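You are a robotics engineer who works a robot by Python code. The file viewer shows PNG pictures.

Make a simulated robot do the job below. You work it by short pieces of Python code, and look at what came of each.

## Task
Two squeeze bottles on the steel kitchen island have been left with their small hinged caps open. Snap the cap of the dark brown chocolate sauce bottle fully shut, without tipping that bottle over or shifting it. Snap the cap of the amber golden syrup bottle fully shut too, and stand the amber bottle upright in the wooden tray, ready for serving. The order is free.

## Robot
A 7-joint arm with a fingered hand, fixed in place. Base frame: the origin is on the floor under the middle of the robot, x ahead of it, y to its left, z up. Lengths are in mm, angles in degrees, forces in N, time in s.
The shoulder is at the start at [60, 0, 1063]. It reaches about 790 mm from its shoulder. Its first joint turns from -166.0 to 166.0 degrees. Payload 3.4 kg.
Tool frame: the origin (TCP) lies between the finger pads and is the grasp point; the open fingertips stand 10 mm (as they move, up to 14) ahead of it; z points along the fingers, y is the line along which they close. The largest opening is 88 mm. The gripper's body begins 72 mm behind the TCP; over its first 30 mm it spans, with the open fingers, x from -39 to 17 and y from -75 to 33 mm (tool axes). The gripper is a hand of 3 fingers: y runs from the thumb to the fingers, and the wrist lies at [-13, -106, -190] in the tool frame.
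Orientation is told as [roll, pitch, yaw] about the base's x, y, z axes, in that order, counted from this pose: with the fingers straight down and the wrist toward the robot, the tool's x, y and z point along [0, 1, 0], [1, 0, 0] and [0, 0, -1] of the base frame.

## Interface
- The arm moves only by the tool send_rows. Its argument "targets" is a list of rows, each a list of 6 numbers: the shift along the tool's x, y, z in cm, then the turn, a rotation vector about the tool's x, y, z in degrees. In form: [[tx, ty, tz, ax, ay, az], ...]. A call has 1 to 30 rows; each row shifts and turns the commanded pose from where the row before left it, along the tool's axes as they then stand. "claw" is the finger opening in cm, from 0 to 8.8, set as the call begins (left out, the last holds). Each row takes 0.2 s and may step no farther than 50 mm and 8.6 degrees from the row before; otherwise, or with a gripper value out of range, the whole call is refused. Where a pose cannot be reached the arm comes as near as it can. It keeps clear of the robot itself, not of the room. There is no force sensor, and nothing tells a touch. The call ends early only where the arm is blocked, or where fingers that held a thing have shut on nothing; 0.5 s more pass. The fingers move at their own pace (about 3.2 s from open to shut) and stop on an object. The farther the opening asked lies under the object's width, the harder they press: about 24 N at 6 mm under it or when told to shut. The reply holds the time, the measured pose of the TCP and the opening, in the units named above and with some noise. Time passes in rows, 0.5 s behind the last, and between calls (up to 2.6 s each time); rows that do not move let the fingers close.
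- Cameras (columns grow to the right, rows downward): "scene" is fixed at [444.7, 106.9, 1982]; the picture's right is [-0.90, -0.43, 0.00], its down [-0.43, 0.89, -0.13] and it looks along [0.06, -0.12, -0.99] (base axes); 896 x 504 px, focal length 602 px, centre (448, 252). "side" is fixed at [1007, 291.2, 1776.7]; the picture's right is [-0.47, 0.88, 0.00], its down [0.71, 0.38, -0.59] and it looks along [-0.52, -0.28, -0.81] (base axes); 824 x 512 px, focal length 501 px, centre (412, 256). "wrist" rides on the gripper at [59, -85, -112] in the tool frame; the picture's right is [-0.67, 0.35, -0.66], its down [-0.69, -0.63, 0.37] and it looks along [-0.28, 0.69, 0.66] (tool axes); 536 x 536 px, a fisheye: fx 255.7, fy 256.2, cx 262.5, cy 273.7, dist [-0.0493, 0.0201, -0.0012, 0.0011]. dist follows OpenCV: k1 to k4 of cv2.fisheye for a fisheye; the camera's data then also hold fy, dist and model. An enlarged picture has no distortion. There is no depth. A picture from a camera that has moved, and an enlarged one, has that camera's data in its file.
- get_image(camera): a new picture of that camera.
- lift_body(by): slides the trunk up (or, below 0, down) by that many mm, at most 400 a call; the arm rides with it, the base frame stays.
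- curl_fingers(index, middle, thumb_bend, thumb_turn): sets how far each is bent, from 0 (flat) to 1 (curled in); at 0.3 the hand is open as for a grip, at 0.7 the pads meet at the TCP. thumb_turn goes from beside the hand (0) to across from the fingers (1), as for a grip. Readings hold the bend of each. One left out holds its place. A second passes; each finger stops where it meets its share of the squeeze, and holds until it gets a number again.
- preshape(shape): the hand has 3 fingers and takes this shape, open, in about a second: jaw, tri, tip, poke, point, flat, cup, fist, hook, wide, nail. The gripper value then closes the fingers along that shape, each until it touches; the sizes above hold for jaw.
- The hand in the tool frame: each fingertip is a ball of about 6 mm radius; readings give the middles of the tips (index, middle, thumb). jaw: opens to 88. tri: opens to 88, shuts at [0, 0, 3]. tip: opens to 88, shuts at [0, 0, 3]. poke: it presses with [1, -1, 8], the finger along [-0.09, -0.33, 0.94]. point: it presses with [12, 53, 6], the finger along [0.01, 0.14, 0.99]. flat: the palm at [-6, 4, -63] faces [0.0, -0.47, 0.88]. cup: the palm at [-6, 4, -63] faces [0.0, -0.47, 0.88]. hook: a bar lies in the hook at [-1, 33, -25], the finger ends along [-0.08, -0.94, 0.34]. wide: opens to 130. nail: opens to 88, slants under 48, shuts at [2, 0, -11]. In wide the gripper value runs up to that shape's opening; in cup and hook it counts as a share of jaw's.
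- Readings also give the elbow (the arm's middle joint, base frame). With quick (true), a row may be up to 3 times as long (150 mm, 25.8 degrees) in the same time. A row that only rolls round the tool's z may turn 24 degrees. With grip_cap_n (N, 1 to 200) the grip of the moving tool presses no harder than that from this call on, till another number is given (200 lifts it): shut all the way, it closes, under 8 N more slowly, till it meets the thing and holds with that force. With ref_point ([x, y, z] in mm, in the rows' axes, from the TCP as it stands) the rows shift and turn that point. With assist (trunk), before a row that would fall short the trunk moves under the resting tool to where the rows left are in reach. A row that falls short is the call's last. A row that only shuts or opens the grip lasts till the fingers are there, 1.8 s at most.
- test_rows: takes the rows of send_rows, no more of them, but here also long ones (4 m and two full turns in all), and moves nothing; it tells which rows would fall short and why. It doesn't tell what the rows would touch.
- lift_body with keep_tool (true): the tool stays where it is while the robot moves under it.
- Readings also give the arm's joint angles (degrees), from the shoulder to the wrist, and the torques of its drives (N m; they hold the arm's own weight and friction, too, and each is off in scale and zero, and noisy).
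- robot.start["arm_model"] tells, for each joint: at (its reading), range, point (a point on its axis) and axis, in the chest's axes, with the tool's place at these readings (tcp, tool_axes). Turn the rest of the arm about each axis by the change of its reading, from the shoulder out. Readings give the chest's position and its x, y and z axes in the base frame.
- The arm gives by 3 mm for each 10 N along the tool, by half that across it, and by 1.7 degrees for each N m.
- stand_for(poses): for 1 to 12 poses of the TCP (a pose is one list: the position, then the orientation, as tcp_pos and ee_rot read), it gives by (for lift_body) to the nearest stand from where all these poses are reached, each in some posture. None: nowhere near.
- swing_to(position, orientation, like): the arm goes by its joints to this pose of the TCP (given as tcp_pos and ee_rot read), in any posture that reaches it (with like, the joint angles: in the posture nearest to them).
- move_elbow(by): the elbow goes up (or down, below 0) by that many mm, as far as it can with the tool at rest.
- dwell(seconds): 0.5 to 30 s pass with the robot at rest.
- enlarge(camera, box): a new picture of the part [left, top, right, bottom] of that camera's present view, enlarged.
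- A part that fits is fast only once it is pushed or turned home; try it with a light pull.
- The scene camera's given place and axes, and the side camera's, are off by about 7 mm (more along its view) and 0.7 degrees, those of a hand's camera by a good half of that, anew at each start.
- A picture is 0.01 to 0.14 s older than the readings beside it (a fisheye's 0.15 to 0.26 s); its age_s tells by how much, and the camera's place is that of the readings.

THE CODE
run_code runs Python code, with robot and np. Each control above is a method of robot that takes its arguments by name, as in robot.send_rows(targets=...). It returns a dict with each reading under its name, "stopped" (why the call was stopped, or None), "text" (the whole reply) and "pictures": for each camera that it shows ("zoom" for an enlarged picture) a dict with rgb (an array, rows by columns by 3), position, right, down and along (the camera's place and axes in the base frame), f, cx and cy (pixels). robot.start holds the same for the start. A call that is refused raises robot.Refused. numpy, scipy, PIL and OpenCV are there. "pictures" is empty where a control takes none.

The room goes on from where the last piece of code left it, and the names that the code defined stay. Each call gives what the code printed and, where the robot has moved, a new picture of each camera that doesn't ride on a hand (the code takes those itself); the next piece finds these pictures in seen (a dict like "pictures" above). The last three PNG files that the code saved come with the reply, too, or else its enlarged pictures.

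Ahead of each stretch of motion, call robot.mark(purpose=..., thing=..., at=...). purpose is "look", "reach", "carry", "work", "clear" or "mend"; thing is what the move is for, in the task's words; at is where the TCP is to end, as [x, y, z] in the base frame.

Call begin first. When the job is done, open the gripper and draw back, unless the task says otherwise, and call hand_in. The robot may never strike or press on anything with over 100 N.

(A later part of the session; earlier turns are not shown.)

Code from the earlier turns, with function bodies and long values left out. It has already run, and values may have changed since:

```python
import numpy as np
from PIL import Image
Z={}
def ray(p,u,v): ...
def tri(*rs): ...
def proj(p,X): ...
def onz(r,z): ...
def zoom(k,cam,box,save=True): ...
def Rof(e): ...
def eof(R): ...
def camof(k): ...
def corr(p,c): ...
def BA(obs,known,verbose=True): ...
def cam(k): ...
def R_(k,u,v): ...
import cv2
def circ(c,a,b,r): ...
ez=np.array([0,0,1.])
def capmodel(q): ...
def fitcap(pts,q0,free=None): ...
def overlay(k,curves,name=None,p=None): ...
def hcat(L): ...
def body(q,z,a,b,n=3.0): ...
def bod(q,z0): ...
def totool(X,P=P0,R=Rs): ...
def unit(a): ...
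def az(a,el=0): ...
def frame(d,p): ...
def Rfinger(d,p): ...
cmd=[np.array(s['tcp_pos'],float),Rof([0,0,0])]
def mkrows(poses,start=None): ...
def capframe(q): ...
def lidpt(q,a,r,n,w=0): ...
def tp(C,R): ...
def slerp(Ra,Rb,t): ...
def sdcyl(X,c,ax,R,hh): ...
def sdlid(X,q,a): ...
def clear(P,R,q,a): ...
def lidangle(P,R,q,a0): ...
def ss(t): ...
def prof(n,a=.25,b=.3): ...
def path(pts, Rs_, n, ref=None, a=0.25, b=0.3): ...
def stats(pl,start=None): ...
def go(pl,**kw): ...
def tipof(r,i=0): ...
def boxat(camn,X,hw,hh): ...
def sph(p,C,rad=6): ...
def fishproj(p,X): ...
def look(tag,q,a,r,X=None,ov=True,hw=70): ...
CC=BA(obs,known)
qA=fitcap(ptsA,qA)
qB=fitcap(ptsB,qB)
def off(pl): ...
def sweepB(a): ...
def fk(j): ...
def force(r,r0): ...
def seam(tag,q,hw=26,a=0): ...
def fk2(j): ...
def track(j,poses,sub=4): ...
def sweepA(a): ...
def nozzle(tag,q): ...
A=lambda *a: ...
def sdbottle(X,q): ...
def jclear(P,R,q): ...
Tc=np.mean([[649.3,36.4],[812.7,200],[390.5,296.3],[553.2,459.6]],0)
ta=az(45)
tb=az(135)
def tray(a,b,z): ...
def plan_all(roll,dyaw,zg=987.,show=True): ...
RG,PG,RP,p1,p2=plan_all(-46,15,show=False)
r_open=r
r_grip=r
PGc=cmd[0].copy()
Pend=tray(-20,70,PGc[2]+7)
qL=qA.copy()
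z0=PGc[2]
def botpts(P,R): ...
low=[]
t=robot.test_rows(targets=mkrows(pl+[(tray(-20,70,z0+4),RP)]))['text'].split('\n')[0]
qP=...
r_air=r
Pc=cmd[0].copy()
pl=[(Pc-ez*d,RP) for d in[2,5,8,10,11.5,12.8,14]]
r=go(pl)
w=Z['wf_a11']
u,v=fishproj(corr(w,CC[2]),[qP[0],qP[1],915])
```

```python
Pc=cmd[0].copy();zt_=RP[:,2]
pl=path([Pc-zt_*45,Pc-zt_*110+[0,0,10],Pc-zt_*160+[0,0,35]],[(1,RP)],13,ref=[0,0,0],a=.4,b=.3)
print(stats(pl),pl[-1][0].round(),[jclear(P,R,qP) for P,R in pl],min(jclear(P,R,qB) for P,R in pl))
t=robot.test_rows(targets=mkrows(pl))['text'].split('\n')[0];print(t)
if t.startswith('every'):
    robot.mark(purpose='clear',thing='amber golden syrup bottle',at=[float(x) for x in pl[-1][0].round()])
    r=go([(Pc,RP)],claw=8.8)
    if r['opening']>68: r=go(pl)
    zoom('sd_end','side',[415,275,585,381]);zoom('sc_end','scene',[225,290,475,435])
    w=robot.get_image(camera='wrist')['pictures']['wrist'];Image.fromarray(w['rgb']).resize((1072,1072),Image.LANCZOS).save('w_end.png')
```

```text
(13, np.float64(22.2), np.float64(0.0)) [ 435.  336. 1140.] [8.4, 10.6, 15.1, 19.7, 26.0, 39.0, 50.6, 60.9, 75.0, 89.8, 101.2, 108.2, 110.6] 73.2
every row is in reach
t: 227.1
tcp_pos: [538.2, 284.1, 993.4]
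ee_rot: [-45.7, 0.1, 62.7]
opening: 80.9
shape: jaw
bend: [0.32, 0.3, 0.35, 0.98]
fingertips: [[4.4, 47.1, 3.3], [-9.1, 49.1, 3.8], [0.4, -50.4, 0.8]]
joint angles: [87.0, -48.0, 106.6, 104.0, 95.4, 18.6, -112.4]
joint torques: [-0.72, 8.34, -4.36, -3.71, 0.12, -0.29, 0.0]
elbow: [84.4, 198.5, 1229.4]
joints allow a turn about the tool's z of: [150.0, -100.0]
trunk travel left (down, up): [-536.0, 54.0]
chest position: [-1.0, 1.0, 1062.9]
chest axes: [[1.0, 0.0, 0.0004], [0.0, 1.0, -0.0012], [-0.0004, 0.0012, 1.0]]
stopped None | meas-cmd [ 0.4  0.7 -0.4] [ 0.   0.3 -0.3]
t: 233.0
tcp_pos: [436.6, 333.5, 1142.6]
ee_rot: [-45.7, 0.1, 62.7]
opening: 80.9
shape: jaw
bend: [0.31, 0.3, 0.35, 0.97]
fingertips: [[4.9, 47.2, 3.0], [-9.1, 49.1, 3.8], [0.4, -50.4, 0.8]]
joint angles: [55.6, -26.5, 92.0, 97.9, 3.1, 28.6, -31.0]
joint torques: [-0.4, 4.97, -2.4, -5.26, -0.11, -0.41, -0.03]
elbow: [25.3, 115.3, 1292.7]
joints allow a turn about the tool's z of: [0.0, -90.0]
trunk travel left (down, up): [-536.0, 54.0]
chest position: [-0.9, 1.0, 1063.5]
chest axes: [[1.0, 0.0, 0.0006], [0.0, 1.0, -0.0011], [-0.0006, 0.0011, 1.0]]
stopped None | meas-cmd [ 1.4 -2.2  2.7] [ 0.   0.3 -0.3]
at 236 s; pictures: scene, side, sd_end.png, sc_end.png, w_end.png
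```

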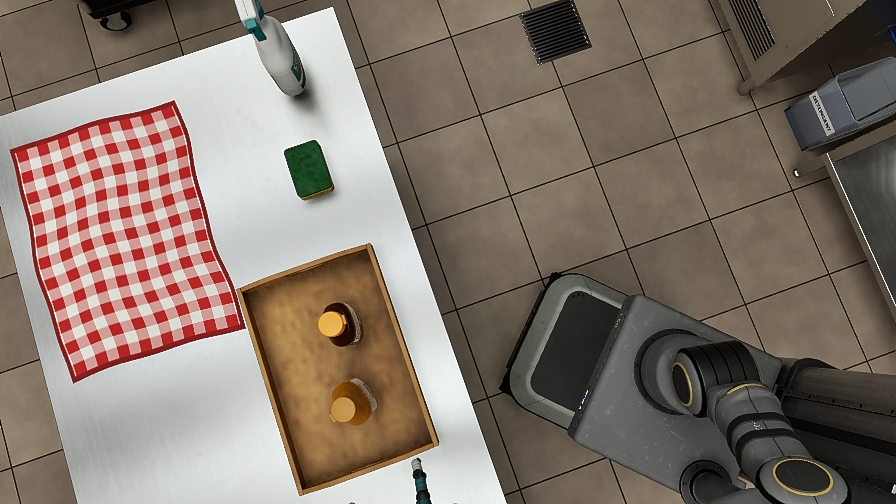

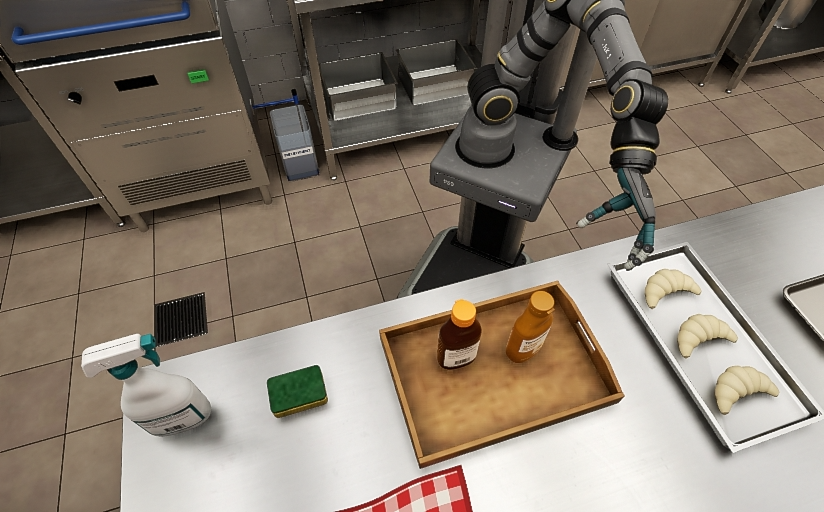

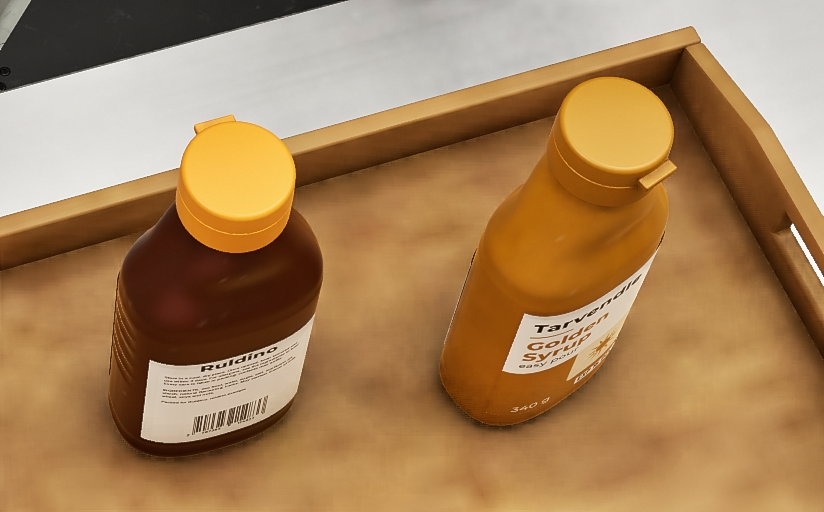

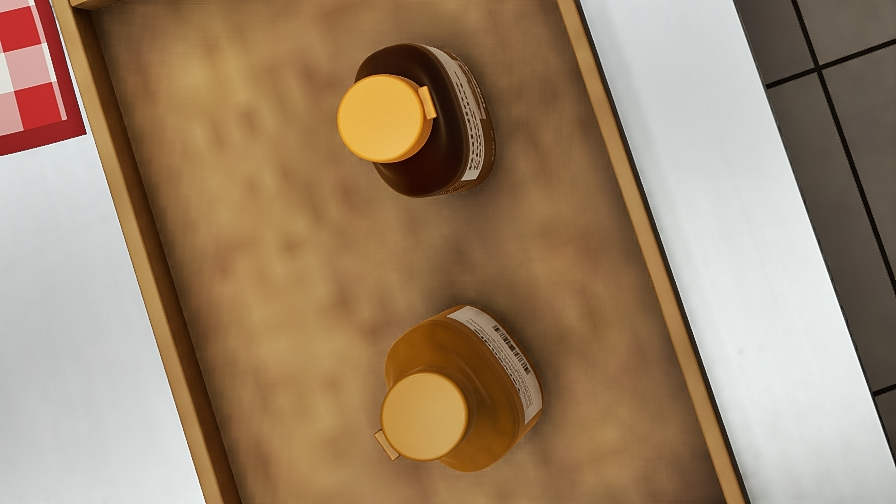

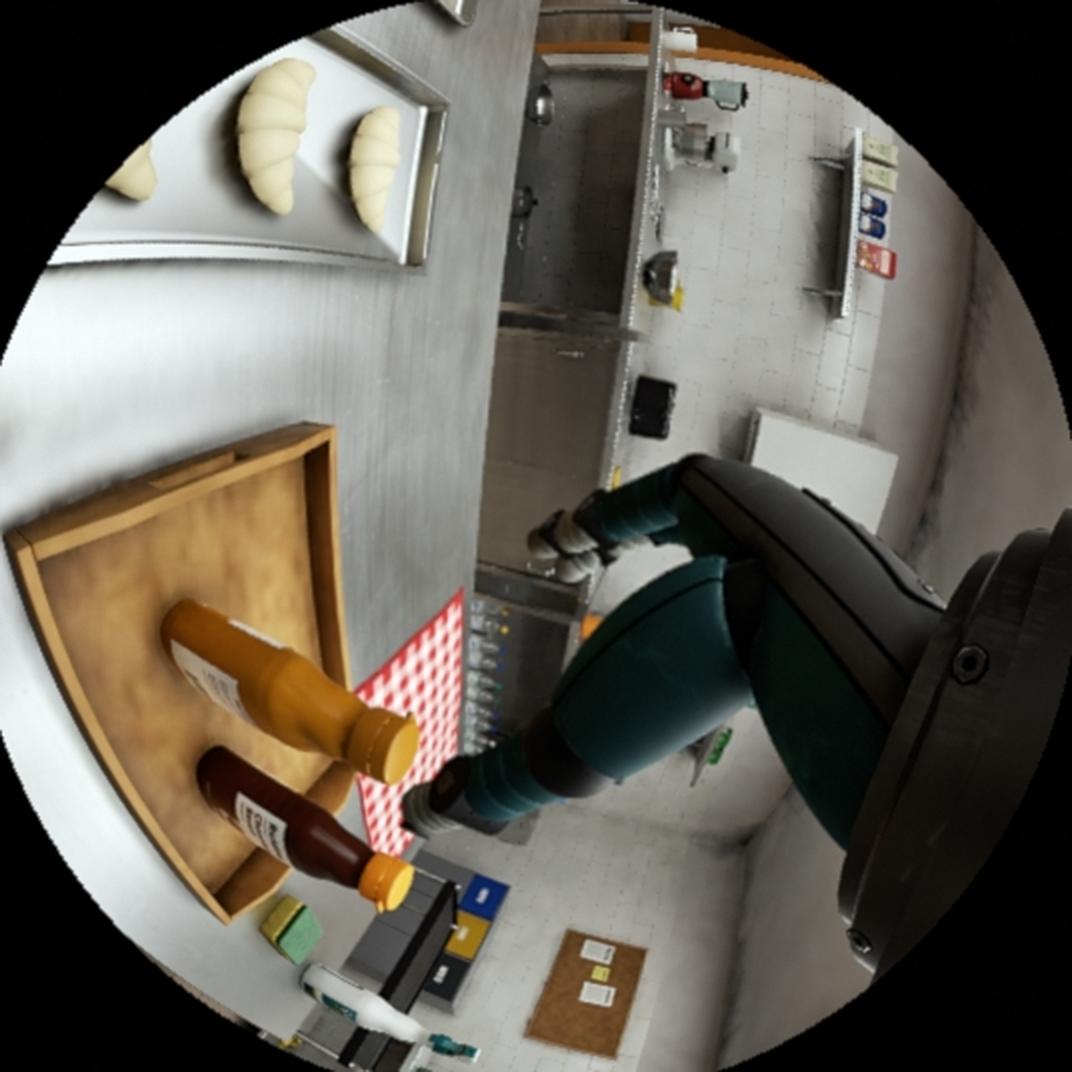

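```python
zoom('w_e1','wrist',[166,348,216,398],False);zoom('w_e2','wrist',[173,420,213,460],False)
Image.fromarray(hcat([Z['w_e1']['rgb'],Z['w_e2']['rgb']])).resize((1608,804),Image.LANCZOS).save('seam.png')
zoom('sc_b9','scene',[280,280,380,370],False)
Image.fromarray(hcat([Z['sc_b']['rgb'][:,330:700],Z['sc_b9']['rgb'][:,330:700],np.clip(abs(Z['sc_b']['rgb'].astype(int)-Z['sc_b9']['rgb'])*2,0,255).astype(np.uint8)[:,330:700]])).save('diff.png')
g=lambda k:cv2.cvtColor(Z[k]['rgb'],cv2.COLOR_RGB2GRAY)[120:380,545:660].astype(np.float32)
print('brown shift, mm',np.array(cv2.phaseCorrelate(g('sc_b'),g('sc_b9'))[0])*1020/Z['sc_b']['f'])
```

```text
brown shift, mm [0.24996537 0.07356448]
at 242 s; pictures: seam.png, diff.png
```

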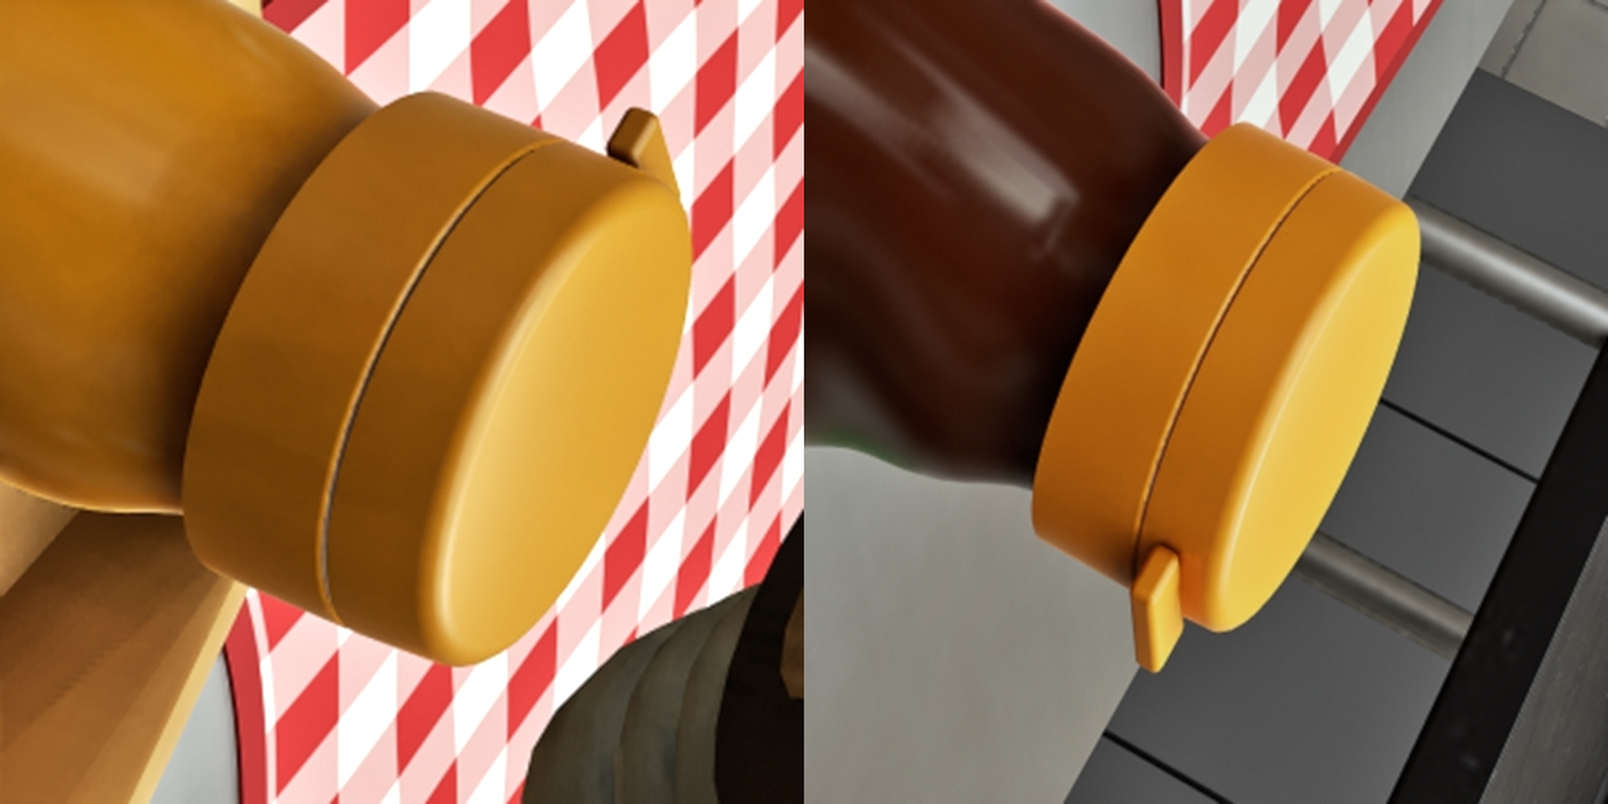

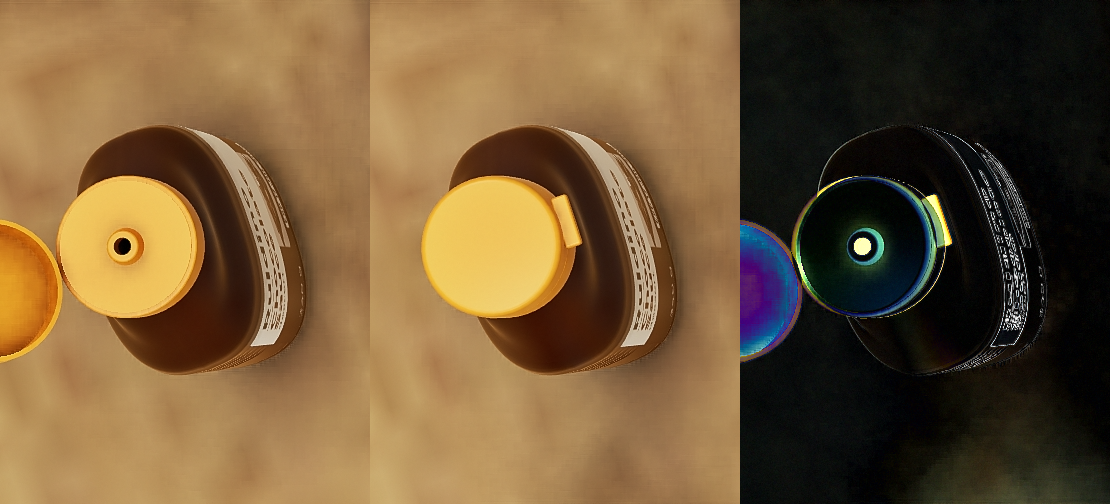

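Request:
hand_in()

```text
Handed in.
```

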